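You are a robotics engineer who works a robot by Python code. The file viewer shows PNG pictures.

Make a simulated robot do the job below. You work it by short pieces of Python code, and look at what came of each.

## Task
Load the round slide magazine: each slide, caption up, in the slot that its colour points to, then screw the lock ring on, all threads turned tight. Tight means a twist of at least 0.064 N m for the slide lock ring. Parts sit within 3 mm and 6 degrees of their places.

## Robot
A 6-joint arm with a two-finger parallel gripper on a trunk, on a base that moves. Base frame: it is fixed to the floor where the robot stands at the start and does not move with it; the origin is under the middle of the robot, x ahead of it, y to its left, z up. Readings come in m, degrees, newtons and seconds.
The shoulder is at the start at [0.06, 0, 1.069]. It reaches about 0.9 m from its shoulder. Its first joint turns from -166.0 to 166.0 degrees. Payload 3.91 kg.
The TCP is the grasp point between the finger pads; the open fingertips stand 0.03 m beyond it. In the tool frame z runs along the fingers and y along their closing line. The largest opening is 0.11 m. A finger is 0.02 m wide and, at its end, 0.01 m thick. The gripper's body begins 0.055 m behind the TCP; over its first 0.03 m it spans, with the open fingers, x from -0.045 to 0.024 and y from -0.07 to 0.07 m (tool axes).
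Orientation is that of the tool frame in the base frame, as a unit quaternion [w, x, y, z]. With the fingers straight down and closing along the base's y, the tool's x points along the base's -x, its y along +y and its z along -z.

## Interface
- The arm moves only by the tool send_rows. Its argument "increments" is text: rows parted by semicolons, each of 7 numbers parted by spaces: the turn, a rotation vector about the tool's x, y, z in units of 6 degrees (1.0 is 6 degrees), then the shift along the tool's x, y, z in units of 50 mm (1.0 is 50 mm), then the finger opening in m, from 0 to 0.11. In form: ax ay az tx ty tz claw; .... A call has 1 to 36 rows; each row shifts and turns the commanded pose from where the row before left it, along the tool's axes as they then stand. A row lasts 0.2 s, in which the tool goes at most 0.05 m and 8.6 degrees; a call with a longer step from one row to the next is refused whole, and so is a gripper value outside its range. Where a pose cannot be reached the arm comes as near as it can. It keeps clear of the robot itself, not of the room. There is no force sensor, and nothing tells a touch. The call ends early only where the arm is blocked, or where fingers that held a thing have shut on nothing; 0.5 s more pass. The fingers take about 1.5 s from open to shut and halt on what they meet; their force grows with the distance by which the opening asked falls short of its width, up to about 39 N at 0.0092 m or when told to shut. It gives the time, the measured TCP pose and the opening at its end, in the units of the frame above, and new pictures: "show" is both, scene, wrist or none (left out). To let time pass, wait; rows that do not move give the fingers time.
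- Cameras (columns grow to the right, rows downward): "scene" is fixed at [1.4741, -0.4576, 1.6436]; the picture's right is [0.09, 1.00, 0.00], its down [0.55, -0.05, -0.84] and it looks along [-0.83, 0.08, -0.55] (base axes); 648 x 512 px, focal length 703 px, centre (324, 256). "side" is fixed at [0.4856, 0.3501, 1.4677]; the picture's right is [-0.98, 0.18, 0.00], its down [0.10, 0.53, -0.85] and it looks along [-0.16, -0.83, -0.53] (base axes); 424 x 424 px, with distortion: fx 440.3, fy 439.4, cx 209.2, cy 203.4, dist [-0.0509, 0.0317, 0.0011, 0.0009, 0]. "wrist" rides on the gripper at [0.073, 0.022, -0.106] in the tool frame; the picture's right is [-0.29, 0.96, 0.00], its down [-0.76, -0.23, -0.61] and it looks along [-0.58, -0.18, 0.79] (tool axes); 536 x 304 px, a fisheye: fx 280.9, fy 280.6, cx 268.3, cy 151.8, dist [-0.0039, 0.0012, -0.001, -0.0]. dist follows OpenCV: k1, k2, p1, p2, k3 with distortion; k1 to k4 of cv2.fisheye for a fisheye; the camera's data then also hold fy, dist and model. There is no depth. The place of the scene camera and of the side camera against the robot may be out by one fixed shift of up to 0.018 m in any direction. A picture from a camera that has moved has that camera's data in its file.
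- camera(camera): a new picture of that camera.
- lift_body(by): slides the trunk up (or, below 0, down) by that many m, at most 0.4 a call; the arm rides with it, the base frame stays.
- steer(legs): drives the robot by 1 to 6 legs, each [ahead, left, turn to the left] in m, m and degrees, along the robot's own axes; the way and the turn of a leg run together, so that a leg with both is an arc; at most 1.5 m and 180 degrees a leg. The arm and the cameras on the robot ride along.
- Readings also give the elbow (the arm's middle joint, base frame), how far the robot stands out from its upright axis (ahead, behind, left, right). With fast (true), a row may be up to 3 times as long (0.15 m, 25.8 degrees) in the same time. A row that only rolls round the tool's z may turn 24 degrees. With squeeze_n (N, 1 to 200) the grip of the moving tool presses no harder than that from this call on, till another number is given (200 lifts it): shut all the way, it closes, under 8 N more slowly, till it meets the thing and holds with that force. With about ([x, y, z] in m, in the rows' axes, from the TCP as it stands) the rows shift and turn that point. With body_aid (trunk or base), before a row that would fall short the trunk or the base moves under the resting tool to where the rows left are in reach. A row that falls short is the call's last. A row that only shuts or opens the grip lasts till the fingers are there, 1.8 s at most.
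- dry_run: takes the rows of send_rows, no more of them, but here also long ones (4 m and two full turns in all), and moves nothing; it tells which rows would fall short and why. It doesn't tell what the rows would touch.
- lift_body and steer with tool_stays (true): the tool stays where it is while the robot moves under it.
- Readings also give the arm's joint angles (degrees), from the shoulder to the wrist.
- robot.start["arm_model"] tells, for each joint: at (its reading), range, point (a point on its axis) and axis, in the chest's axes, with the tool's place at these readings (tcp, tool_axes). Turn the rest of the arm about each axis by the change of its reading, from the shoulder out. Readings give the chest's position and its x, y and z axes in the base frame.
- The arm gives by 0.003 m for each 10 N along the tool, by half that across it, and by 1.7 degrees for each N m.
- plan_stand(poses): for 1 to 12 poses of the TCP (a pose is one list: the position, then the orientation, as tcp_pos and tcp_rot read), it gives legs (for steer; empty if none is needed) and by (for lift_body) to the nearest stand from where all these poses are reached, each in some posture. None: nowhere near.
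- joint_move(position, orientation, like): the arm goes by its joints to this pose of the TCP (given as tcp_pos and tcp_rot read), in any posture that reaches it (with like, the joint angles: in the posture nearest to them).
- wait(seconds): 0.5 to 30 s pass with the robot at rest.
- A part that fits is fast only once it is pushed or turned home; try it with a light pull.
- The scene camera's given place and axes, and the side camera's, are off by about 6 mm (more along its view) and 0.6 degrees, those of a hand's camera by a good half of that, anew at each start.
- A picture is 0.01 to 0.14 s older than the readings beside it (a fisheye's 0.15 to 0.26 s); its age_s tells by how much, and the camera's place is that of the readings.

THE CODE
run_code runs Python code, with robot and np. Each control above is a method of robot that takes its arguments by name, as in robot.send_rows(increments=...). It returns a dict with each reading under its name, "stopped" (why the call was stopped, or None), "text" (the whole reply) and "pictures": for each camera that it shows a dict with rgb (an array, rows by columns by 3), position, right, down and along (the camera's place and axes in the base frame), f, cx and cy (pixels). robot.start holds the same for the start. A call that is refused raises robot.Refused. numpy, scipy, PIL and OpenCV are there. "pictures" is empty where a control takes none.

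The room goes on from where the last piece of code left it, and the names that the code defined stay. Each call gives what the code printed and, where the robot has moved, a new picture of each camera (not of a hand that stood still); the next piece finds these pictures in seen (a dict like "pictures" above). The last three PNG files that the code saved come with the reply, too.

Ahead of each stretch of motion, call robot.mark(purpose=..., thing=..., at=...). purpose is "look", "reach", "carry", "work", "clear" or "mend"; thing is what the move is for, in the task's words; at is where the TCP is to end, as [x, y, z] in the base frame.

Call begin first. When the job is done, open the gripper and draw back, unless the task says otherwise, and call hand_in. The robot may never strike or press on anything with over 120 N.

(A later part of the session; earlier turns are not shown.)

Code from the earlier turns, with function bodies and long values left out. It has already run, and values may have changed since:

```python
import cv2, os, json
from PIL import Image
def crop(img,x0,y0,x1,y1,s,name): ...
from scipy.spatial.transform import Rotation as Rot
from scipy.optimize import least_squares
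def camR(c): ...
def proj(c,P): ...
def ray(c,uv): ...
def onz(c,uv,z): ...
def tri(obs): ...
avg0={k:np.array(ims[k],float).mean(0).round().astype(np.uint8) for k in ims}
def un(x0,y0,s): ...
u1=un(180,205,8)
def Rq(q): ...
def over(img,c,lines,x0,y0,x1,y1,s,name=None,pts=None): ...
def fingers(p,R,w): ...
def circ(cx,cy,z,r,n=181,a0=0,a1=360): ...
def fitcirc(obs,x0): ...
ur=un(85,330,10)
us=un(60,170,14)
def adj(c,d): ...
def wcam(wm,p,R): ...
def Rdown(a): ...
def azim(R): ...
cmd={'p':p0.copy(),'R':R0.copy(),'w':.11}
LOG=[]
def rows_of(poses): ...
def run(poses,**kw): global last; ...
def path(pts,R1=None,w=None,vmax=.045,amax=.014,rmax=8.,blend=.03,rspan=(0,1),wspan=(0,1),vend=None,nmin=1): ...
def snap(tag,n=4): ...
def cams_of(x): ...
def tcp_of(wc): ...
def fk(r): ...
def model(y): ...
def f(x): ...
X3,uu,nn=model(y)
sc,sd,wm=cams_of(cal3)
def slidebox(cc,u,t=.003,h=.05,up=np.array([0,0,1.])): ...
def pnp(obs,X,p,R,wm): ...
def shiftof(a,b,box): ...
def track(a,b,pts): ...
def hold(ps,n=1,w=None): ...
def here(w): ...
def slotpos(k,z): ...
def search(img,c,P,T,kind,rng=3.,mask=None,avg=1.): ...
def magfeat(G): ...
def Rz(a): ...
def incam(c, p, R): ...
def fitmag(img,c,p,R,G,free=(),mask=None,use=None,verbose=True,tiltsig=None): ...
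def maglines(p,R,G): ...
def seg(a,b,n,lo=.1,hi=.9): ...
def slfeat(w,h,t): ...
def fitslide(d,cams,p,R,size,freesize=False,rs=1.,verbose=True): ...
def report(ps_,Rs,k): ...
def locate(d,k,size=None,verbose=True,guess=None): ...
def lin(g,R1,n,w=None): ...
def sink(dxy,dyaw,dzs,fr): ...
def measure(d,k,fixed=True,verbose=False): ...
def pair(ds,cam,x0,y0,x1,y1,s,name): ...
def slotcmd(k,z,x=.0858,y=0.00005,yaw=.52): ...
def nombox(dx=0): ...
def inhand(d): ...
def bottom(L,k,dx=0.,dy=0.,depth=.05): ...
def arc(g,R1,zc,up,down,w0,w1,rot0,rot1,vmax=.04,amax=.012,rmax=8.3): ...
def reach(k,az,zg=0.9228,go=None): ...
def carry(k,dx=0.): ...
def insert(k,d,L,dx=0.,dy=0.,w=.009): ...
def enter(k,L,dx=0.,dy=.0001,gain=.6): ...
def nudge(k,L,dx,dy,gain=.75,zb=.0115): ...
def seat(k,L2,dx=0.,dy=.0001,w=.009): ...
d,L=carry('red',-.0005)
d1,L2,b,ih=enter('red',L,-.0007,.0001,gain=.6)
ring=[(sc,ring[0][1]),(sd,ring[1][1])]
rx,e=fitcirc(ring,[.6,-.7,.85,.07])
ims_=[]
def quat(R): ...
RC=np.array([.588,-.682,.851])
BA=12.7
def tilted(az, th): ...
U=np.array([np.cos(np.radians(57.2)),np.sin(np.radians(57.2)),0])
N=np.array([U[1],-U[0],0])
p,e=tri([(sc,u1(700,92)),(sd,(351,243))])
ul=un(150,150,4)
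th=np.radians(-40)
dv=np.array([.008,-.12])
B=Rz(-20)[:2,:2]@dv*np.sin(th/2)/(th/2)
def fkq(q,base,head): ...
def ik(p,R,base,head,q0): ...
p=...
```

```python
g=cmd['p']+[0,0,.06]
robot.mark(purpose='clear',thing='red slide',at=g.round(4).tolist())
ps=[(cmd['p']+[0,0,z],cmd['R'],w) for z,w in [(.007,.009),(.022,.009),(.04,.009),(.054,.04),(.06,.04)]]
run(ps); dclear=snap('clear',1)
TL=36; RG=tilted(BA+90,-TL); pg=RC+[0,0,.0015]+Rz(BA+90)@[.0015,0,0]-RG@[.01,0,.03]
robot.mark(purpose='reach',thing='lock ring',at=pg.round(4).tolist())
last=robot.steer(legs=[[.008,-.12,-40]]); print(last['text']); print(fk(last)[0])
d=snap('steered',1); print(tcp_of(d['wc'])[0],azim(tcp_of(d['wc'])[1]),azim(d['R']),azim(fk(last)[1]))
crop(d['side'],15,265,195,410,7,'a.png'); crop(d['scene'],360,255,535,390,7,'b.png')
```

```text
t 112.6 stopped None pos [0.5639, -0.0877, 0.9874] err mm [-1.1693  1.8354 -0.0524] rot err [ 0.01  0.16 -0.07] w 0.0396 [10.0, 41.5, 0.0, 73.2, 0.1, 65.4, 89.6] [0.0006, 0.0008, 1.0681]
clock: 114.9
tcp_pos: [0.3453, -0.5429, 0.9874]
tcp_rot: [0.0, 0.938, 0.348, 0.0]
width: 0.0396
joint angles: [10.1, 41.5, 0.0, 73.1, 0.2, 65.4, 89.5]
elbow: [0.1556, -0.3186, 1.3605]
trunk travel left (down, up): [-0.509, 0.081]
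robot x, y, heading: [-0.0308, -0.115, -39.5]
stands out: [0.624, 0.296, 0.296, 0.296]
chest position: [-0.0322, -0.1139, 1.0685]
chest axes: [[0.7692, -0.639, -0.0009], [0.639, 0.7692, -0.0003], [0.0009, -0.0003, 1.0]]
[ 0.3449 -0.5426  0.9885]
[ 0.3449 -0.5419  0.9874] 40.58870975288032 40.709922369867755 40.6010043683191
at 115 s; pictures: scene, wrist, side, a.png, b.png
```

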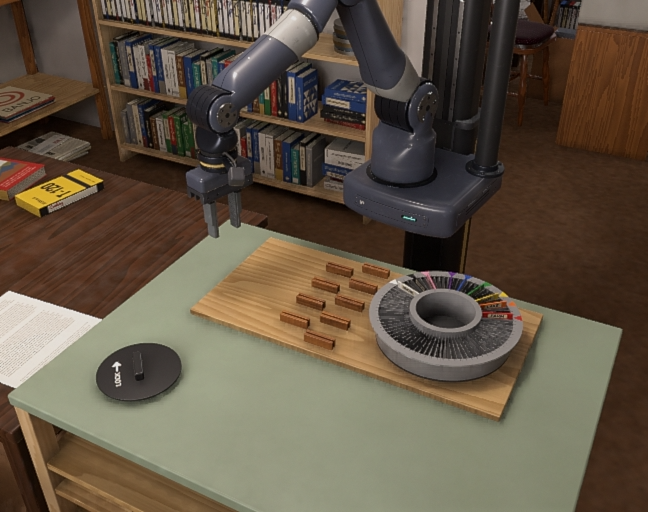

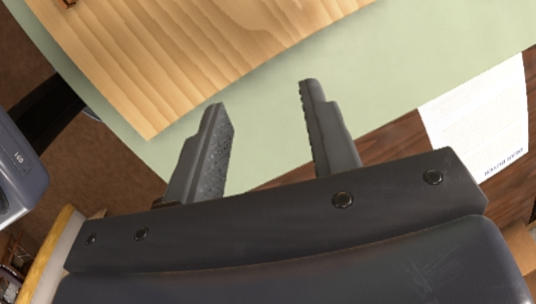

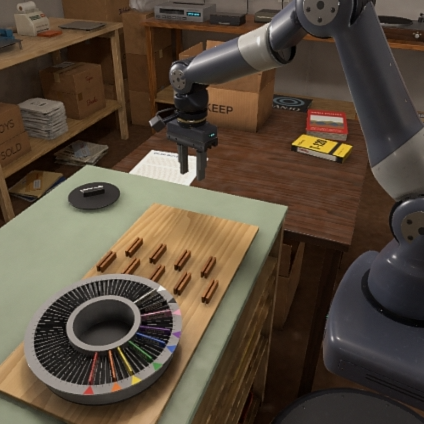

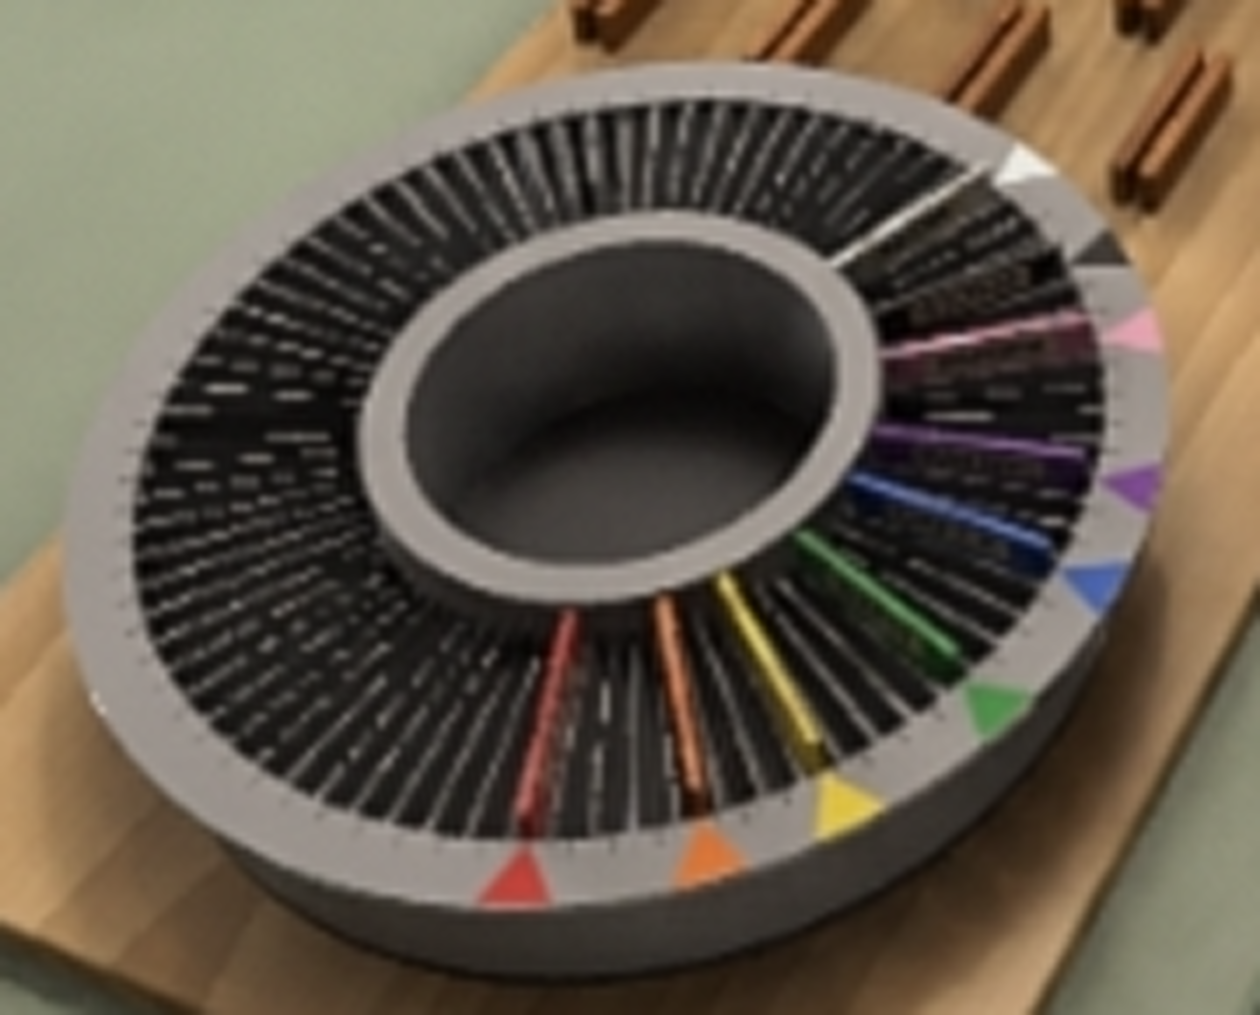

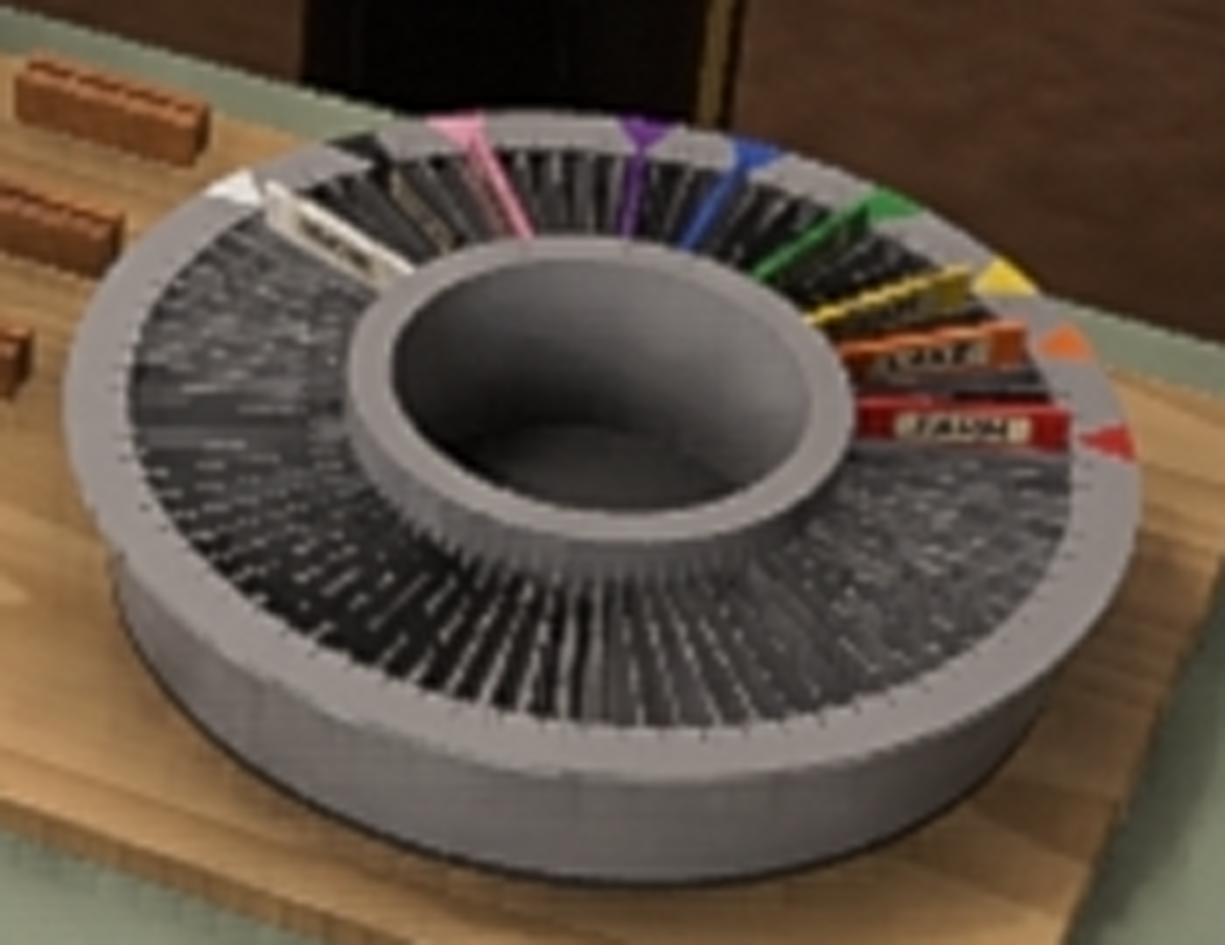

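```python
cmd.update(p=np.array([.3452,-.5432,.9872]),R=Rdown(40.65))
ps=hold(path([pg+[0,0,.075],pg+[0,0,.028]],RG,.08,blend=[(.12,.04)],rspan=(0,.85),vmax=.04,amax=.01),3)
print(len(ps)); r=robot.dry_run(increments=rows_of(ps)); print(r['text'])
if 'every row is in reach' in r['text']:
    run(ps); d=snap('over_ring')
    wc=wcam(wm,cmd['p'],cmd['R'])
    def barlines(c,a,l=.055,w=.012,h=.013):
        b=np.array([[-l/2,-w/2,0],[l/2,-w/2,0],[l/2,w/2,0],[-l/2,w/2,0],[-l/2,-w/2,0]])@Rz(a).T+c
        return [b,b+[0,0,h]]+[np.array([q,q+[0,0,h]]) for q in b[:4]]
    RL=[circ(*RC,.067)]+barlines(RC,BA)
    over(d['wrist'],wc,RL,100,0,440,210,4,'a.png')
    over(d['scene'],sc,RL+fingers(cmd['p'],cmd['R'],.08),85,300,215,415,9,'b.png')
    crop(d['wrist'],100,0,440,210,4,'c.png')
```

```text
17
every row is in reach
t 119.0 stopped None pos [0.5857, -0.67, 0.9121] err mm [0.1278 1.2268 1.4516] rot err [ 0.3  -0.09  0.31] w 0.08 [-3.2, 78.4, 0.0, 22.1, -28.0, 54.1, 52.1] [-0.0309, -0.1146, 1.0684]
at 119 s; pictures: scene, wrist, side, a.png, b.png, c.png
```

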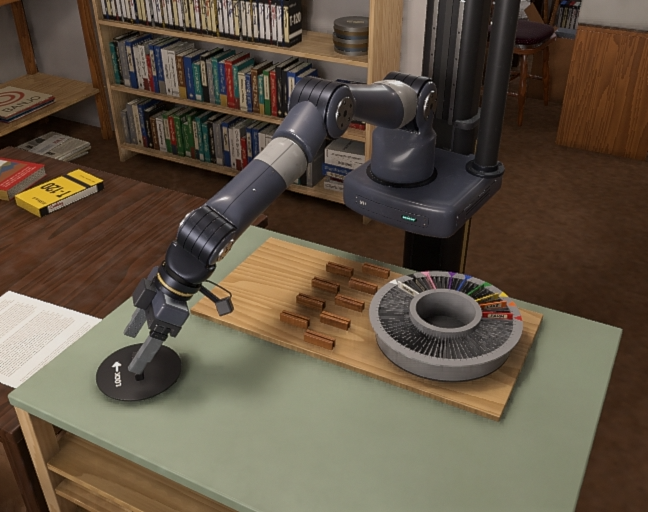

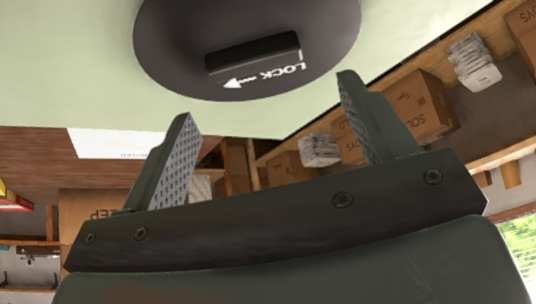

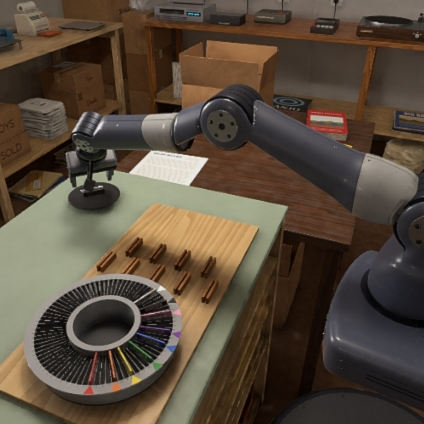

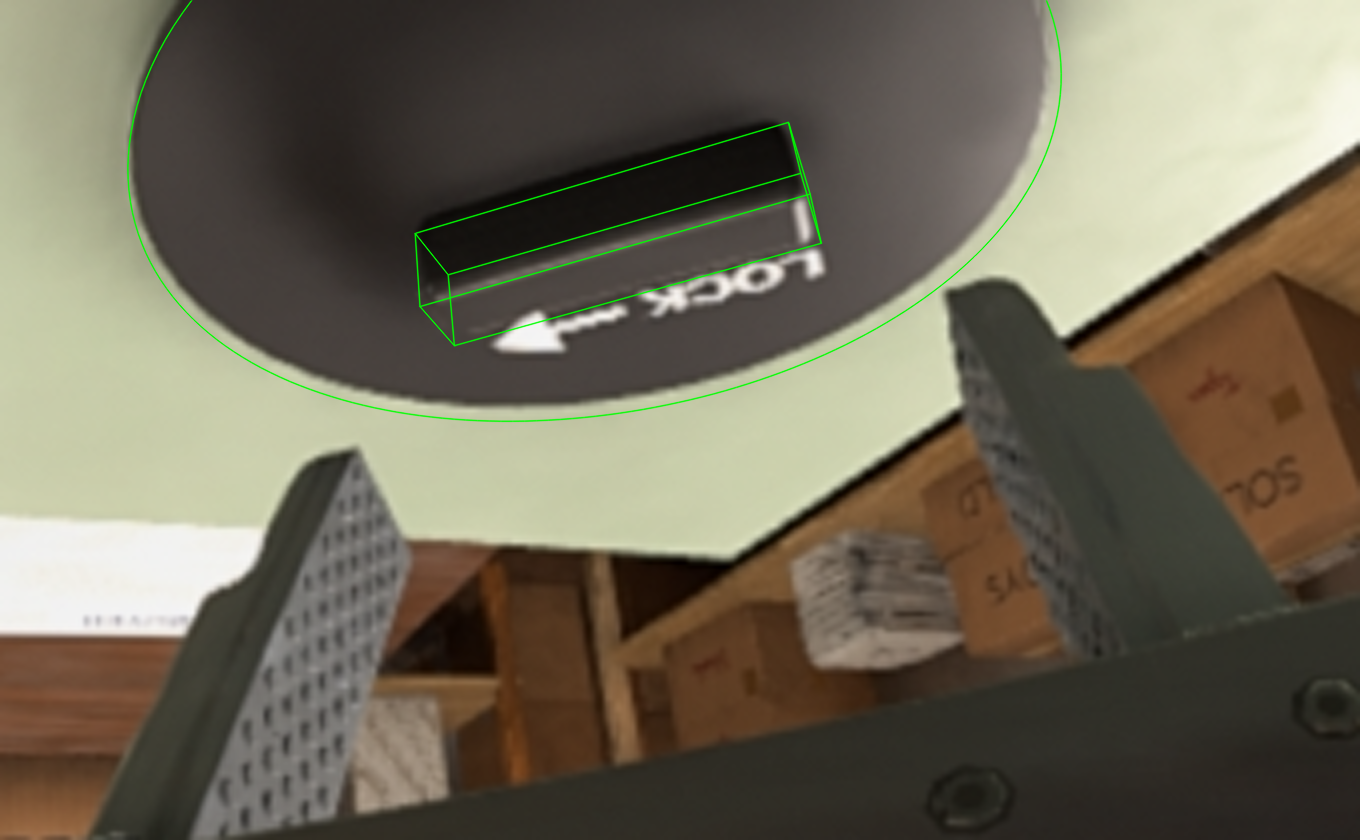

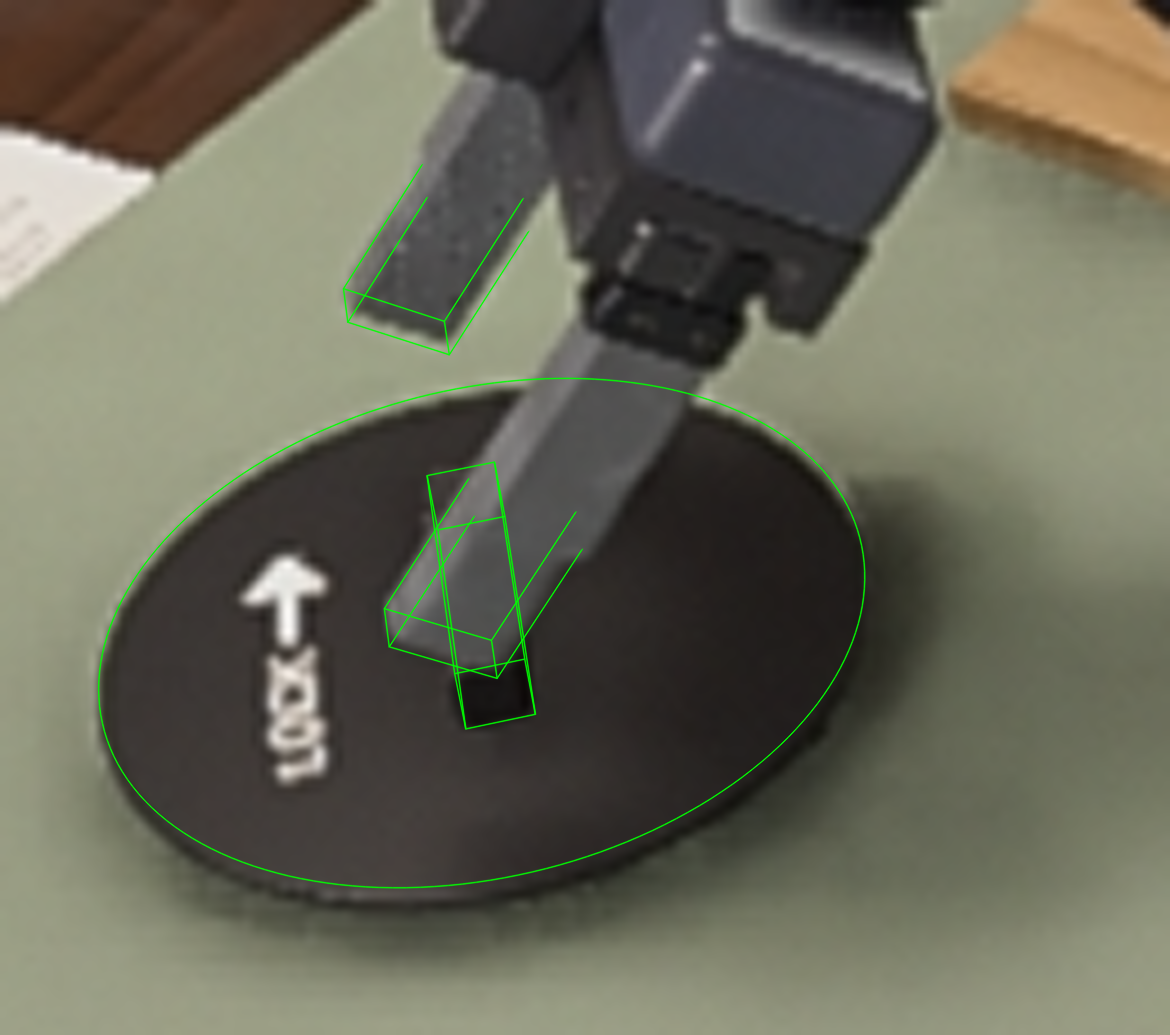

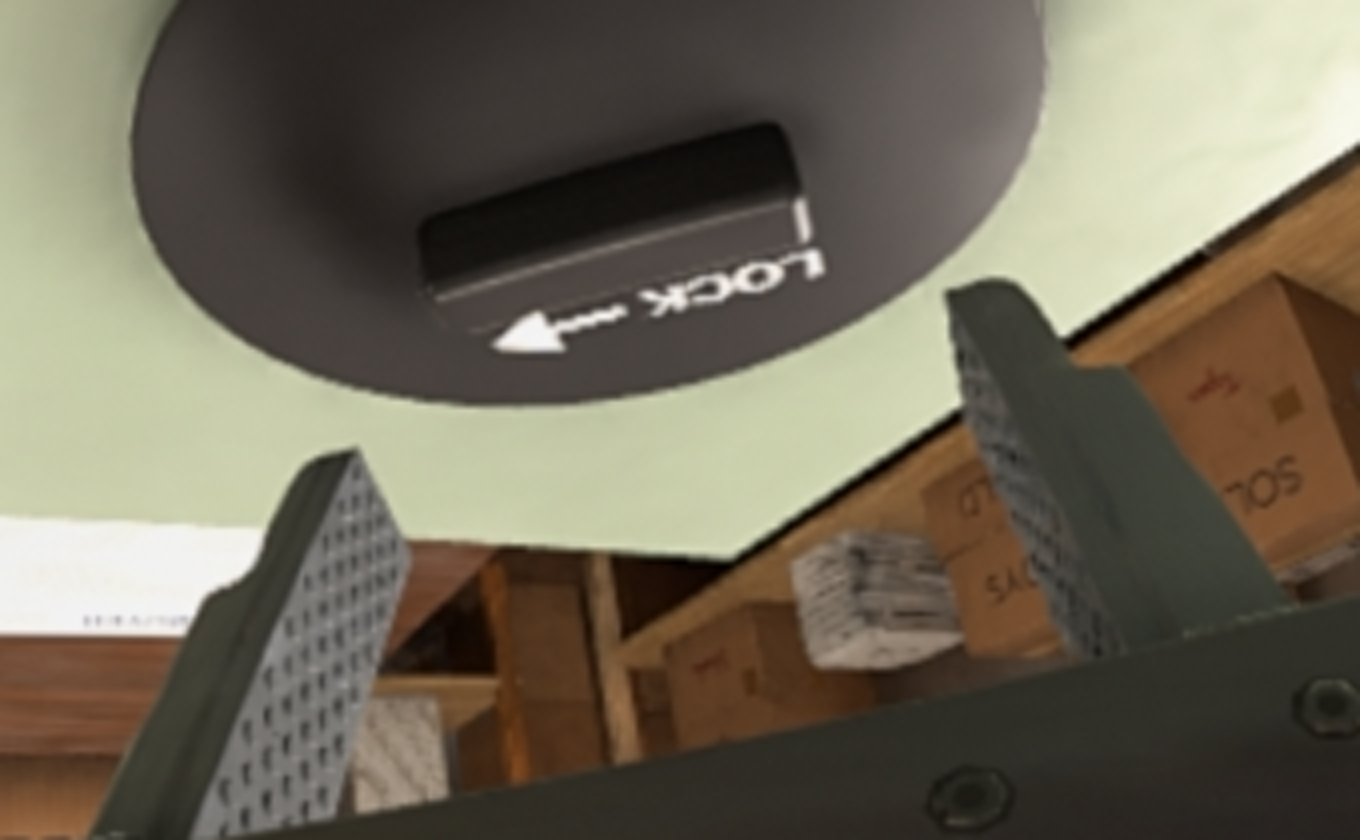

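```python
def ringpts(c,p,R,r,t):
    a=np.radians(np.arange(0,360,4)); e=np.stack([np.cos(a),np.sin(a),0*a],1)@R.T; T=np.stack([-np.sin(a),np.cos(a),0*a],1)@R.T
    P=p+r*e; near=((c['position']-P)*e).sum(1)>0
    return P-np.outer(near*t,R[:,2]),T,near
def fitring(views,p,R,r,t,free='p',rngs=(6,3,2,1.5),thr=8,usenear=True):
    x=np.zeros(8); sig=np.r_[[1 if 'p' in free else 1e-7]*3,[1 if 'R' in free else 1e-7]*3,1 if 'r' in free else 1e-7,1 if 't' in free else 1e-7]; sig[5]=1e-7
    g=lambda x:(p+x[:3],R@Rot.from_rotvec(x[3:6]).as_matrix(),r+x[6],t+x[7])
    for rng in rngs:
        O=[]
        for img,c,m in views:
            P,T,near=ringpts(c,*g(x)); q,n,s,ok=search(img,c,P,T,'cedge',rng,m); O.append((c,q,n,ok&(s>thr)&(usenear|~near)))
        f=lambda x:np.concatenate([((proj(c,ringpts(c,*g(x))[0])-q)*n).sum(1)[ok] for c,q,n,ok in O]+[np.repeat(x/sig*.01,30)])
        res=least_squares(f,x,x_scale=.001,loss='soft_l1',f_scale=.3); x=res.x
    print('n',[int(o[3].sum()) for o in O],'res',np.median(np.abs(res.fun[:-240])).round(2))
    return g(x)
pr,_,rr,tt=fitring([(avg0['scene'],sc,None),(avg0['side'],sd,None)],RC,np.eye(3),.067,.003,'prt',rngs=(3,2,1.5)); print(pr,rr,tt)
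for r_ in (rr,.066,.067,.068):
    print(r_,fitring([(d['wrist'],wc,None)],RC+[0,.002,-.002],np.eye(3),r_,.003,'p')[0])
o=fitring([(d['wrist'],wc,None)],RC+[0,.002,-.002],np.eye(3),rr,.003,'pR'); print(o[0],np.degrees(o[1][:2,2]))
uz=un(100,0,4)
q=onz(wc,[uz(440,211),uz(600,163),uz(765,122)],o[0][2]); print(q,np.degrees(np.arctan2(*(q[2]-q[0])[[1,0]])),(q-o[0])@Rz(BA))
q=onz(wc,[uz(436,300),uz(798,198),uz(806,242),uz(470,333)],o[0][2]+.013); print(q,np.degrees(np.arctan2(*(q[1]-q[0])[[1,0]])),(q-o[0])@Rz(BA))
```

```text
n [90, 86] res 0.28
[ 0.5881 -0.6823  0.8495] 0.06717346036336701 0.0034737166683440697
n [62] res 0.1
0.06717346036336701 [ 0.5876 -0.6835  0.8468]
n [62] res 0.11
0.066 [ 0.5875 -0.6813  0.8487]
n [62] res 0.11
0.067 [ 0.5876 -0.6832  0.8471]
n [62] res 0.11
0.068 [ 0.5876 -0.6851  0.8455]
n [62] res 0.1
[ 0.5875 -0.6836  0.8467] [-0.1552  0.1796]
[[ 0.5636 -0.6836  0.8467]
 [ 0.5877 -0.6789  0.8467]
 [ 0.6115 -0.6745  0.8467]] 10.711398145995751 [[-0.0233  0.0052  0.    ]
 [ 0.0013  0.0045  0.    ]
 [ 0.0254  0.0035  0.    ]]
[[ 0.5614 -0.6877  0.8597]
 [ 0.6134 -0.6765  0.8597]
 [ 0.6155 -0.6874  0.8597]
 [ 0.5645 -0.6981  0.8597]] 12.166966627088451 [[-0.0264  0.0017  0.013 ]
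 [ 0.0269  0.0012  0.013 ]
 [ 0.0265 -0.0099  0.013 ]
 [-0.0256 -0.0091  0.013 ]]
at 119 s; pictures: none, as the robot has not moved
```

```python
RC=np.array([.5876,-.6826,.8476]); BA=11.6; RR=.0667
RG=tilted(BA+90,-TL); pg=RC+[0,0,.002]+Rz(BA+90)@[.0015,0,0]-RG@[.01,0,.03]
robot.mark(purpose='reach',thing='lock ring',at=pg.round(4).tolist())
run(hold(path([pg],RG,.068,amax=.006),3)); d=snap('at_ring')
wc=wcam(wm,cmd['p'],cmd['R'])
RL=[circ(*RC,RR)]+barlines(RC,BA,h=.015)
over(d['wrist'],wc,RL+fingers(cmd['p'],cmd['R'],.068),100,0,440,210,4,'a.png')
crop(d['scene'],85,310,215,415,9,'b.png')
crop(d['wrist'],100,0,440,210,4,'c.png')
```

```text
t 120.6 stopped None pos [0.587, -0.6713, 0.8801] err mm [1.6206 0.4822 0.3516] rot err [ 0.33  0.13 -0.03] w 0.0668 [-3.4, 82.0, 0.0, 20.3, -29.1, 53.3, 54.7] [-0.0309, -0.1145, 1.0684]
at 121 s; pictures: scene, wrist, side, a.png, b.png, c.png
```

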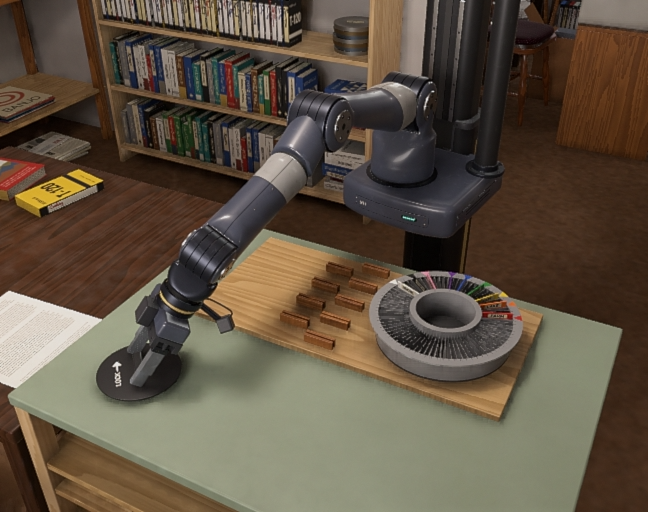

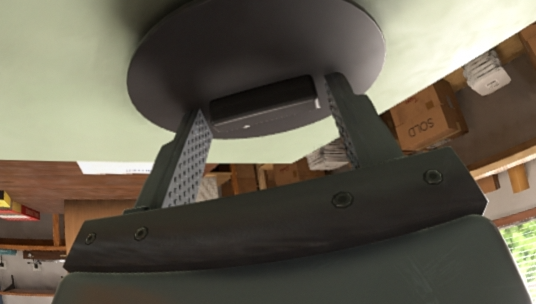

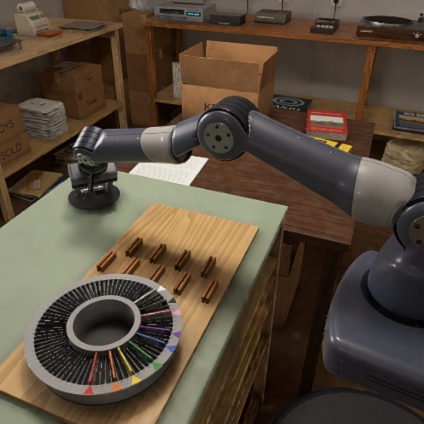

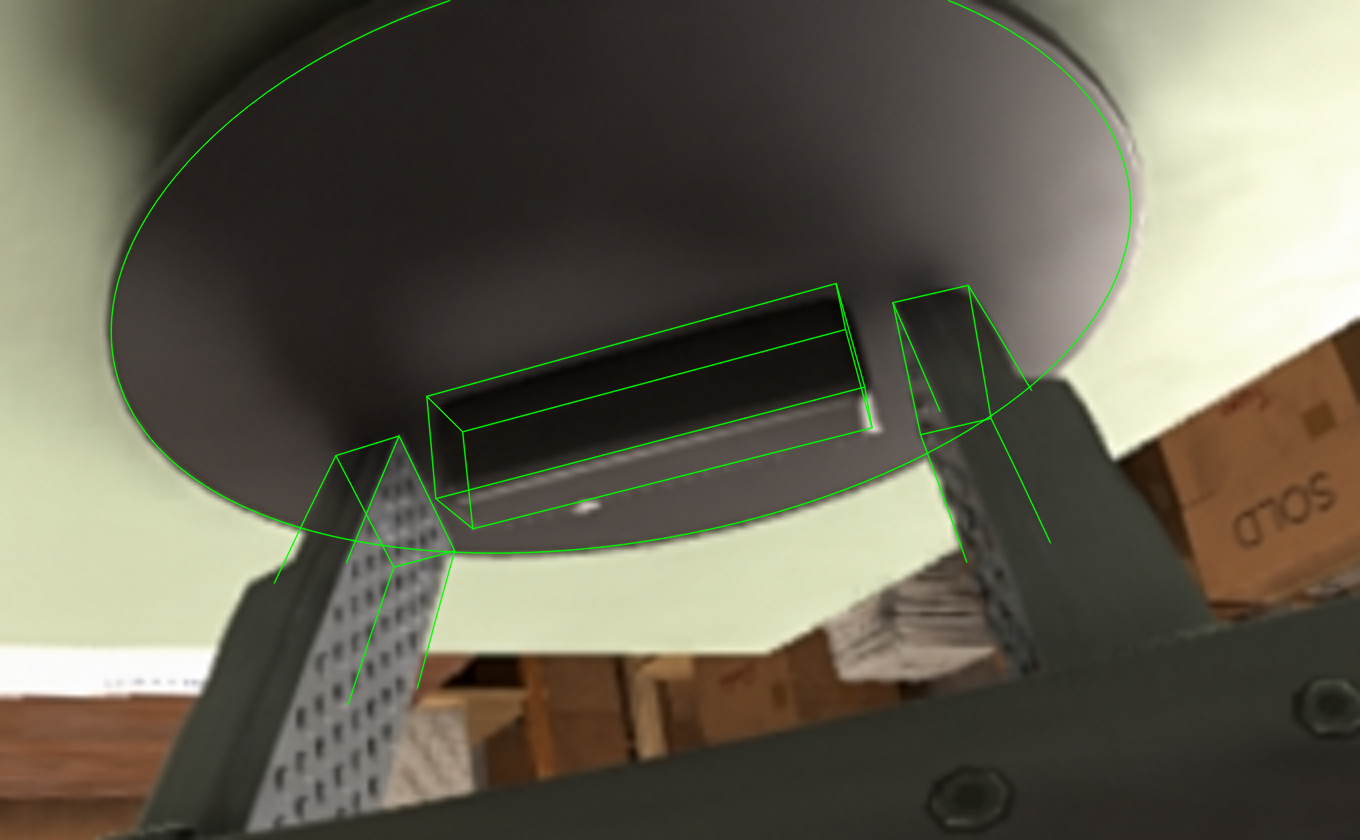

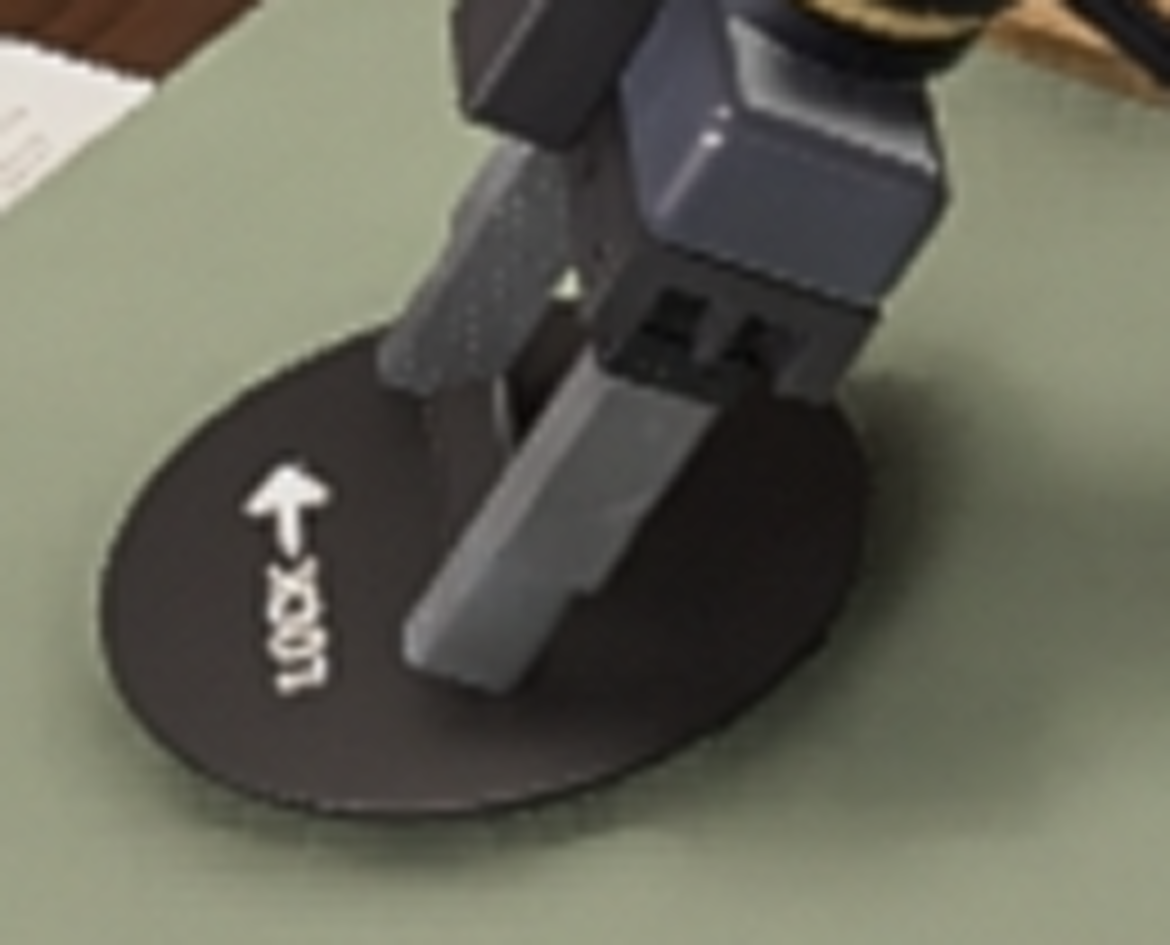

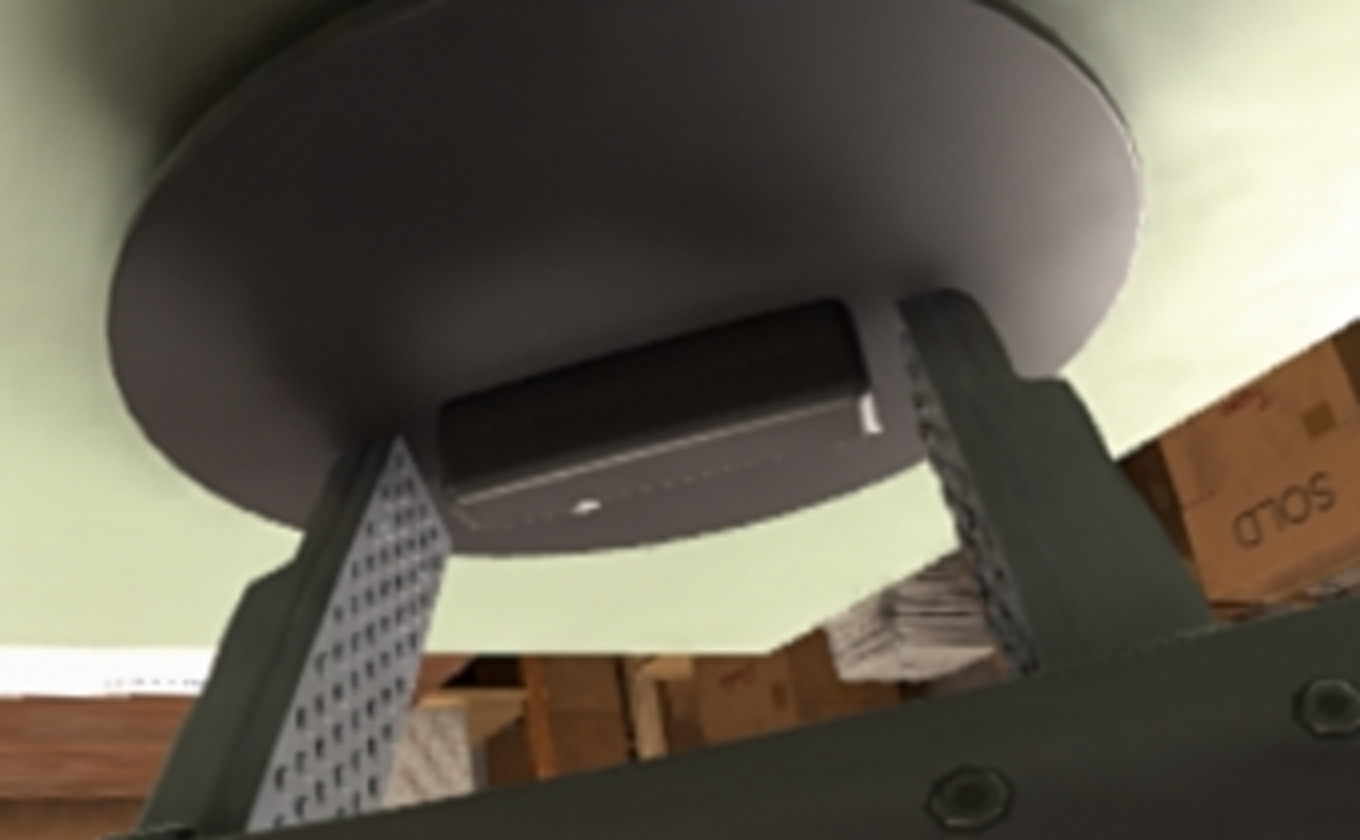

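```python
run(here(0.),squeeze_n=25); dg=snap('grip_ring')
maskR=np.ones((304,536),np.uint8)
cv2.fillPoly(maskR,[np.array([(0,235),(70,218),(200,196),(300,177),(450,142),(536,150),(536,304),(0,304)])],0)
def fingermask(m,w):
    m=m.copy()
    for s in (-1,1):
        P=np.array([[x,s*(w/2+y),z] for x in(-.013,.013) for y,z in((-.002,.032),(.012,.032),(-.002,-.06),(.018,-.06),(.017,.005))])
        cv2.fillConvexPoly(m,cv2.convexHull(proj(wm,P).round().astype(np.int32)),0)
    return m
mR=fingermask(maskR,.055)
wc=wcam(wm,cmd['p'],cmd['R'])
o=fitring([(dg['wrist'],wc,mR)],RC,np.eye(3),RR,.003,'pR'); print(o[0],np.degrees(o[1][:2,2]))
ring_t=(cmd['R'].T@(o[0]-cmd['p']),cmd['R'].T@o[1]); print(ring_t[0])
HUB=np.array([.5500,-.1752,.9058]); AZ1=255
R1=tilted(AZ1,-TL)
sv=cmd['p'].copy(); cmd['p']=o[0].copy()
pr_=arc(HUB+[0,0,.022],R1,.96,.03,.012,0.,0.,.015,.015,vmax=.04,amax=.011); cmd['p']=sv
ps=hold([(p-R@ring_t[0],R,w) for p,R,w in pr_],3)
print(len(ps),robot.dry_run(increments=rows_of(ps))['text'])
q=last['joint angles']; B2=[-.031,-.1145]
for (p,R,w),(c_,_,_) in zip(ps,pr_): q,e=ik(p,R,B2,-39.7,q); print(c_,q)
```

```text
t 121.6 stopped None pos [0.5868, -0.6712, 0.8803] err mm [1.4206 0.5822 0.5516] rot err [0.45 0.16 0.06] w 0.0549 [-3.4, 82.0, 0.0, 20.3, -29.1, 53.4, 54.6] [-0.0308, -0.1146, 1.0684]
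n [52] res 0.11
[ 0.5872 -0.6821  0.8487] [-0.4221  0.1897]
[ 0.0098 -0.0003  0.0313]
27 every row is in reach
[ 0.5872 -0.6821  0.8557] [ -3.4  81.3   0.   21.  -29.4  53.3  54.8]
[ 0.5872 -0.6821  0.8728] [ -3.3  79.5   0.   21.7 -28.7  53.9  53.3]
[ 0.5871 -0.6809  0.8996] [ -2.3  74.7   0.   26.9 -25.2  50.2  45.2]
[ 0.5866 -0.6738  0.9279] [ -1.4  69.4   0.   32.6 -20.   46.4  34.7]
[ 0.5853 -0.6559  0.9507] [ -1.1  64.    0.   39.4 -14.3  42.6  24.2]
[ 0.5833 -0.6285  0.9597] [-1.3 59.2  0.  47.2 -8.4 38.2 13.8]
[ 0.5811 -0.5993  0.96  ] [-1.6 55.6  0.  54.1 -1.3 34.3  2. ]
[ 0.579 -0.57   0.96 ] [ -2.   52.7   0.   59.6   7.1  32.  -11.2]
[ 0.5769 -0.5408  0.96  ] [ -2.4  50.4   0.   64.1  15.9  31.3 -25. ]
[ 0.5747 -0.5116  0.96  ] [ -2.9  48.4   0.   67.7  23.9  32.  -38.3]
[ 0.5726 -0.4823  0.96  ] [ -3.5  46.9   0.   70.6  30.6  33.8 -50.1]
[ 0.5704 -0.4531  0.96  ] [ -4.3  45.7   0.   72.9  35.6  36.5 -60.4]
[ 0.5683 -0.4239  0.96  ] [ -5.2  44.8   0.   74.6  39.   39.6 -69.1]
[ 0.5661 -0.3946  0.96  ] [ -6.4  44.1   0.   75.7  41.2  43.  -76.4]
[ 0.564  -0.3654  0.96  ] [ -7.8  43.7   0.   76.4  42.4  46.5 -82.8]
[ 0.5618 -0.3362  0.96  ] [ -9.5  43.6   0.   76.7  42.9  50.1 -88.2]
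[ 0.5597 -0.3069  0.96  ] [-11.4  43.6   0.   76.6  42.8  53.7 -93.1]
[ 0.5575 -0.2777  0.96  ] [-13.6  43.9   0.   76.1  42.3  57.3 -97.4]
[ 0.5554 -0.2485  0.96  ] [ -16.    44.4    0.    75.3   41.6   60.8 -101.2]
[ 0.5532 -0.2192  0.9596] [ -18.7   45.     0.    74.1   40.6   64.2 -104.8]
[ 0.5513 -0.1929  0.9558] [ -21.3   46.1    0.    72.9   39.7   66.9 -108.1]
[ 0.5501 -0.1767  0.9456] [ -23.    47.3    0.    72.9   39.7   67.  -110.1]
[ 0.55   -0.1752  0.9333] [ -23.1   48.3    0.    73.4   40.2   65.7 -111.1]
[ 0.55   -0.1752  0.9278] [ -23.1   48.9    0.    73.5   40.4   65.2 -111.6]
at 122 s; pictures: scene, wrist, side
```

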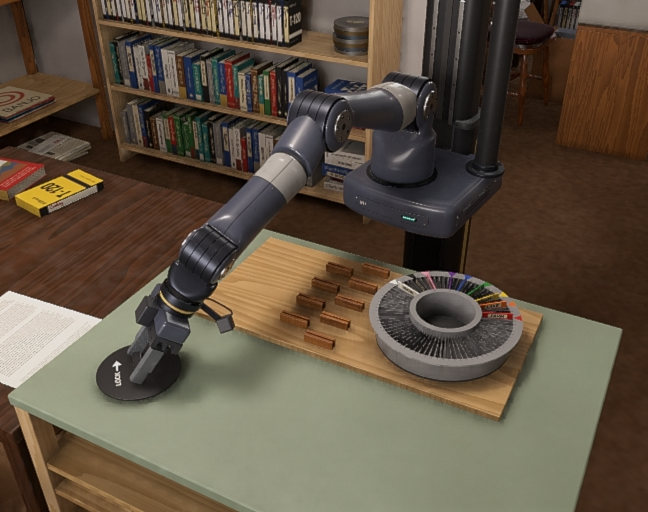

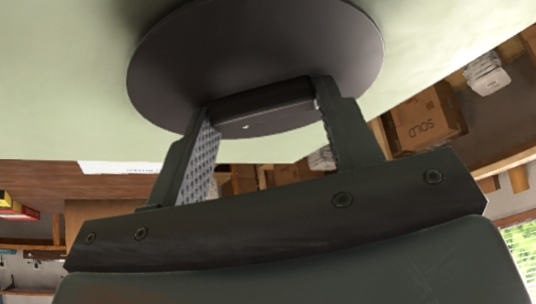

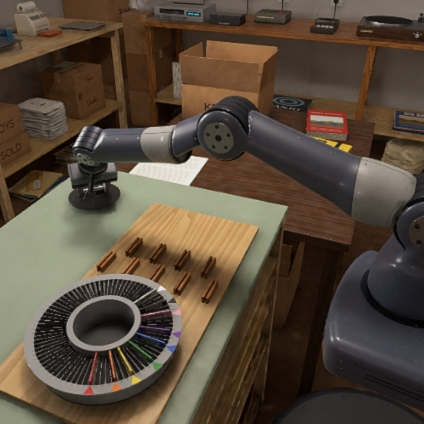

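```python
robot.mark(purpose='carry',thing='lock ring',at=(HUB+[0,0,.006]-R1@ring_t[0]).round(4).tolist())
run(ps); d=snap('over_hub')
crop(d['wrist'],0,0,536,220,2.8,'a.png')
crop(d['scene'],360,240,535,390,7,'b.png')
crop(d['side'],15,255,195,410,7,'c.png')
```

```text
t 127.1 stopped None pos [0.5481, -0.1838, 0.9607] err mm [1.0607 1.4424 1.8332] rot err [0.23 0.04 0.07] w 0.0549 [-23.1, 48.8, 0.0, 73.3, 40.5, 65.6, -111.6] [-0.0307, -0.1137, 1.0691]
at 127 s; pictures: scene, wrist, side, a.png, b.png, c.png
```

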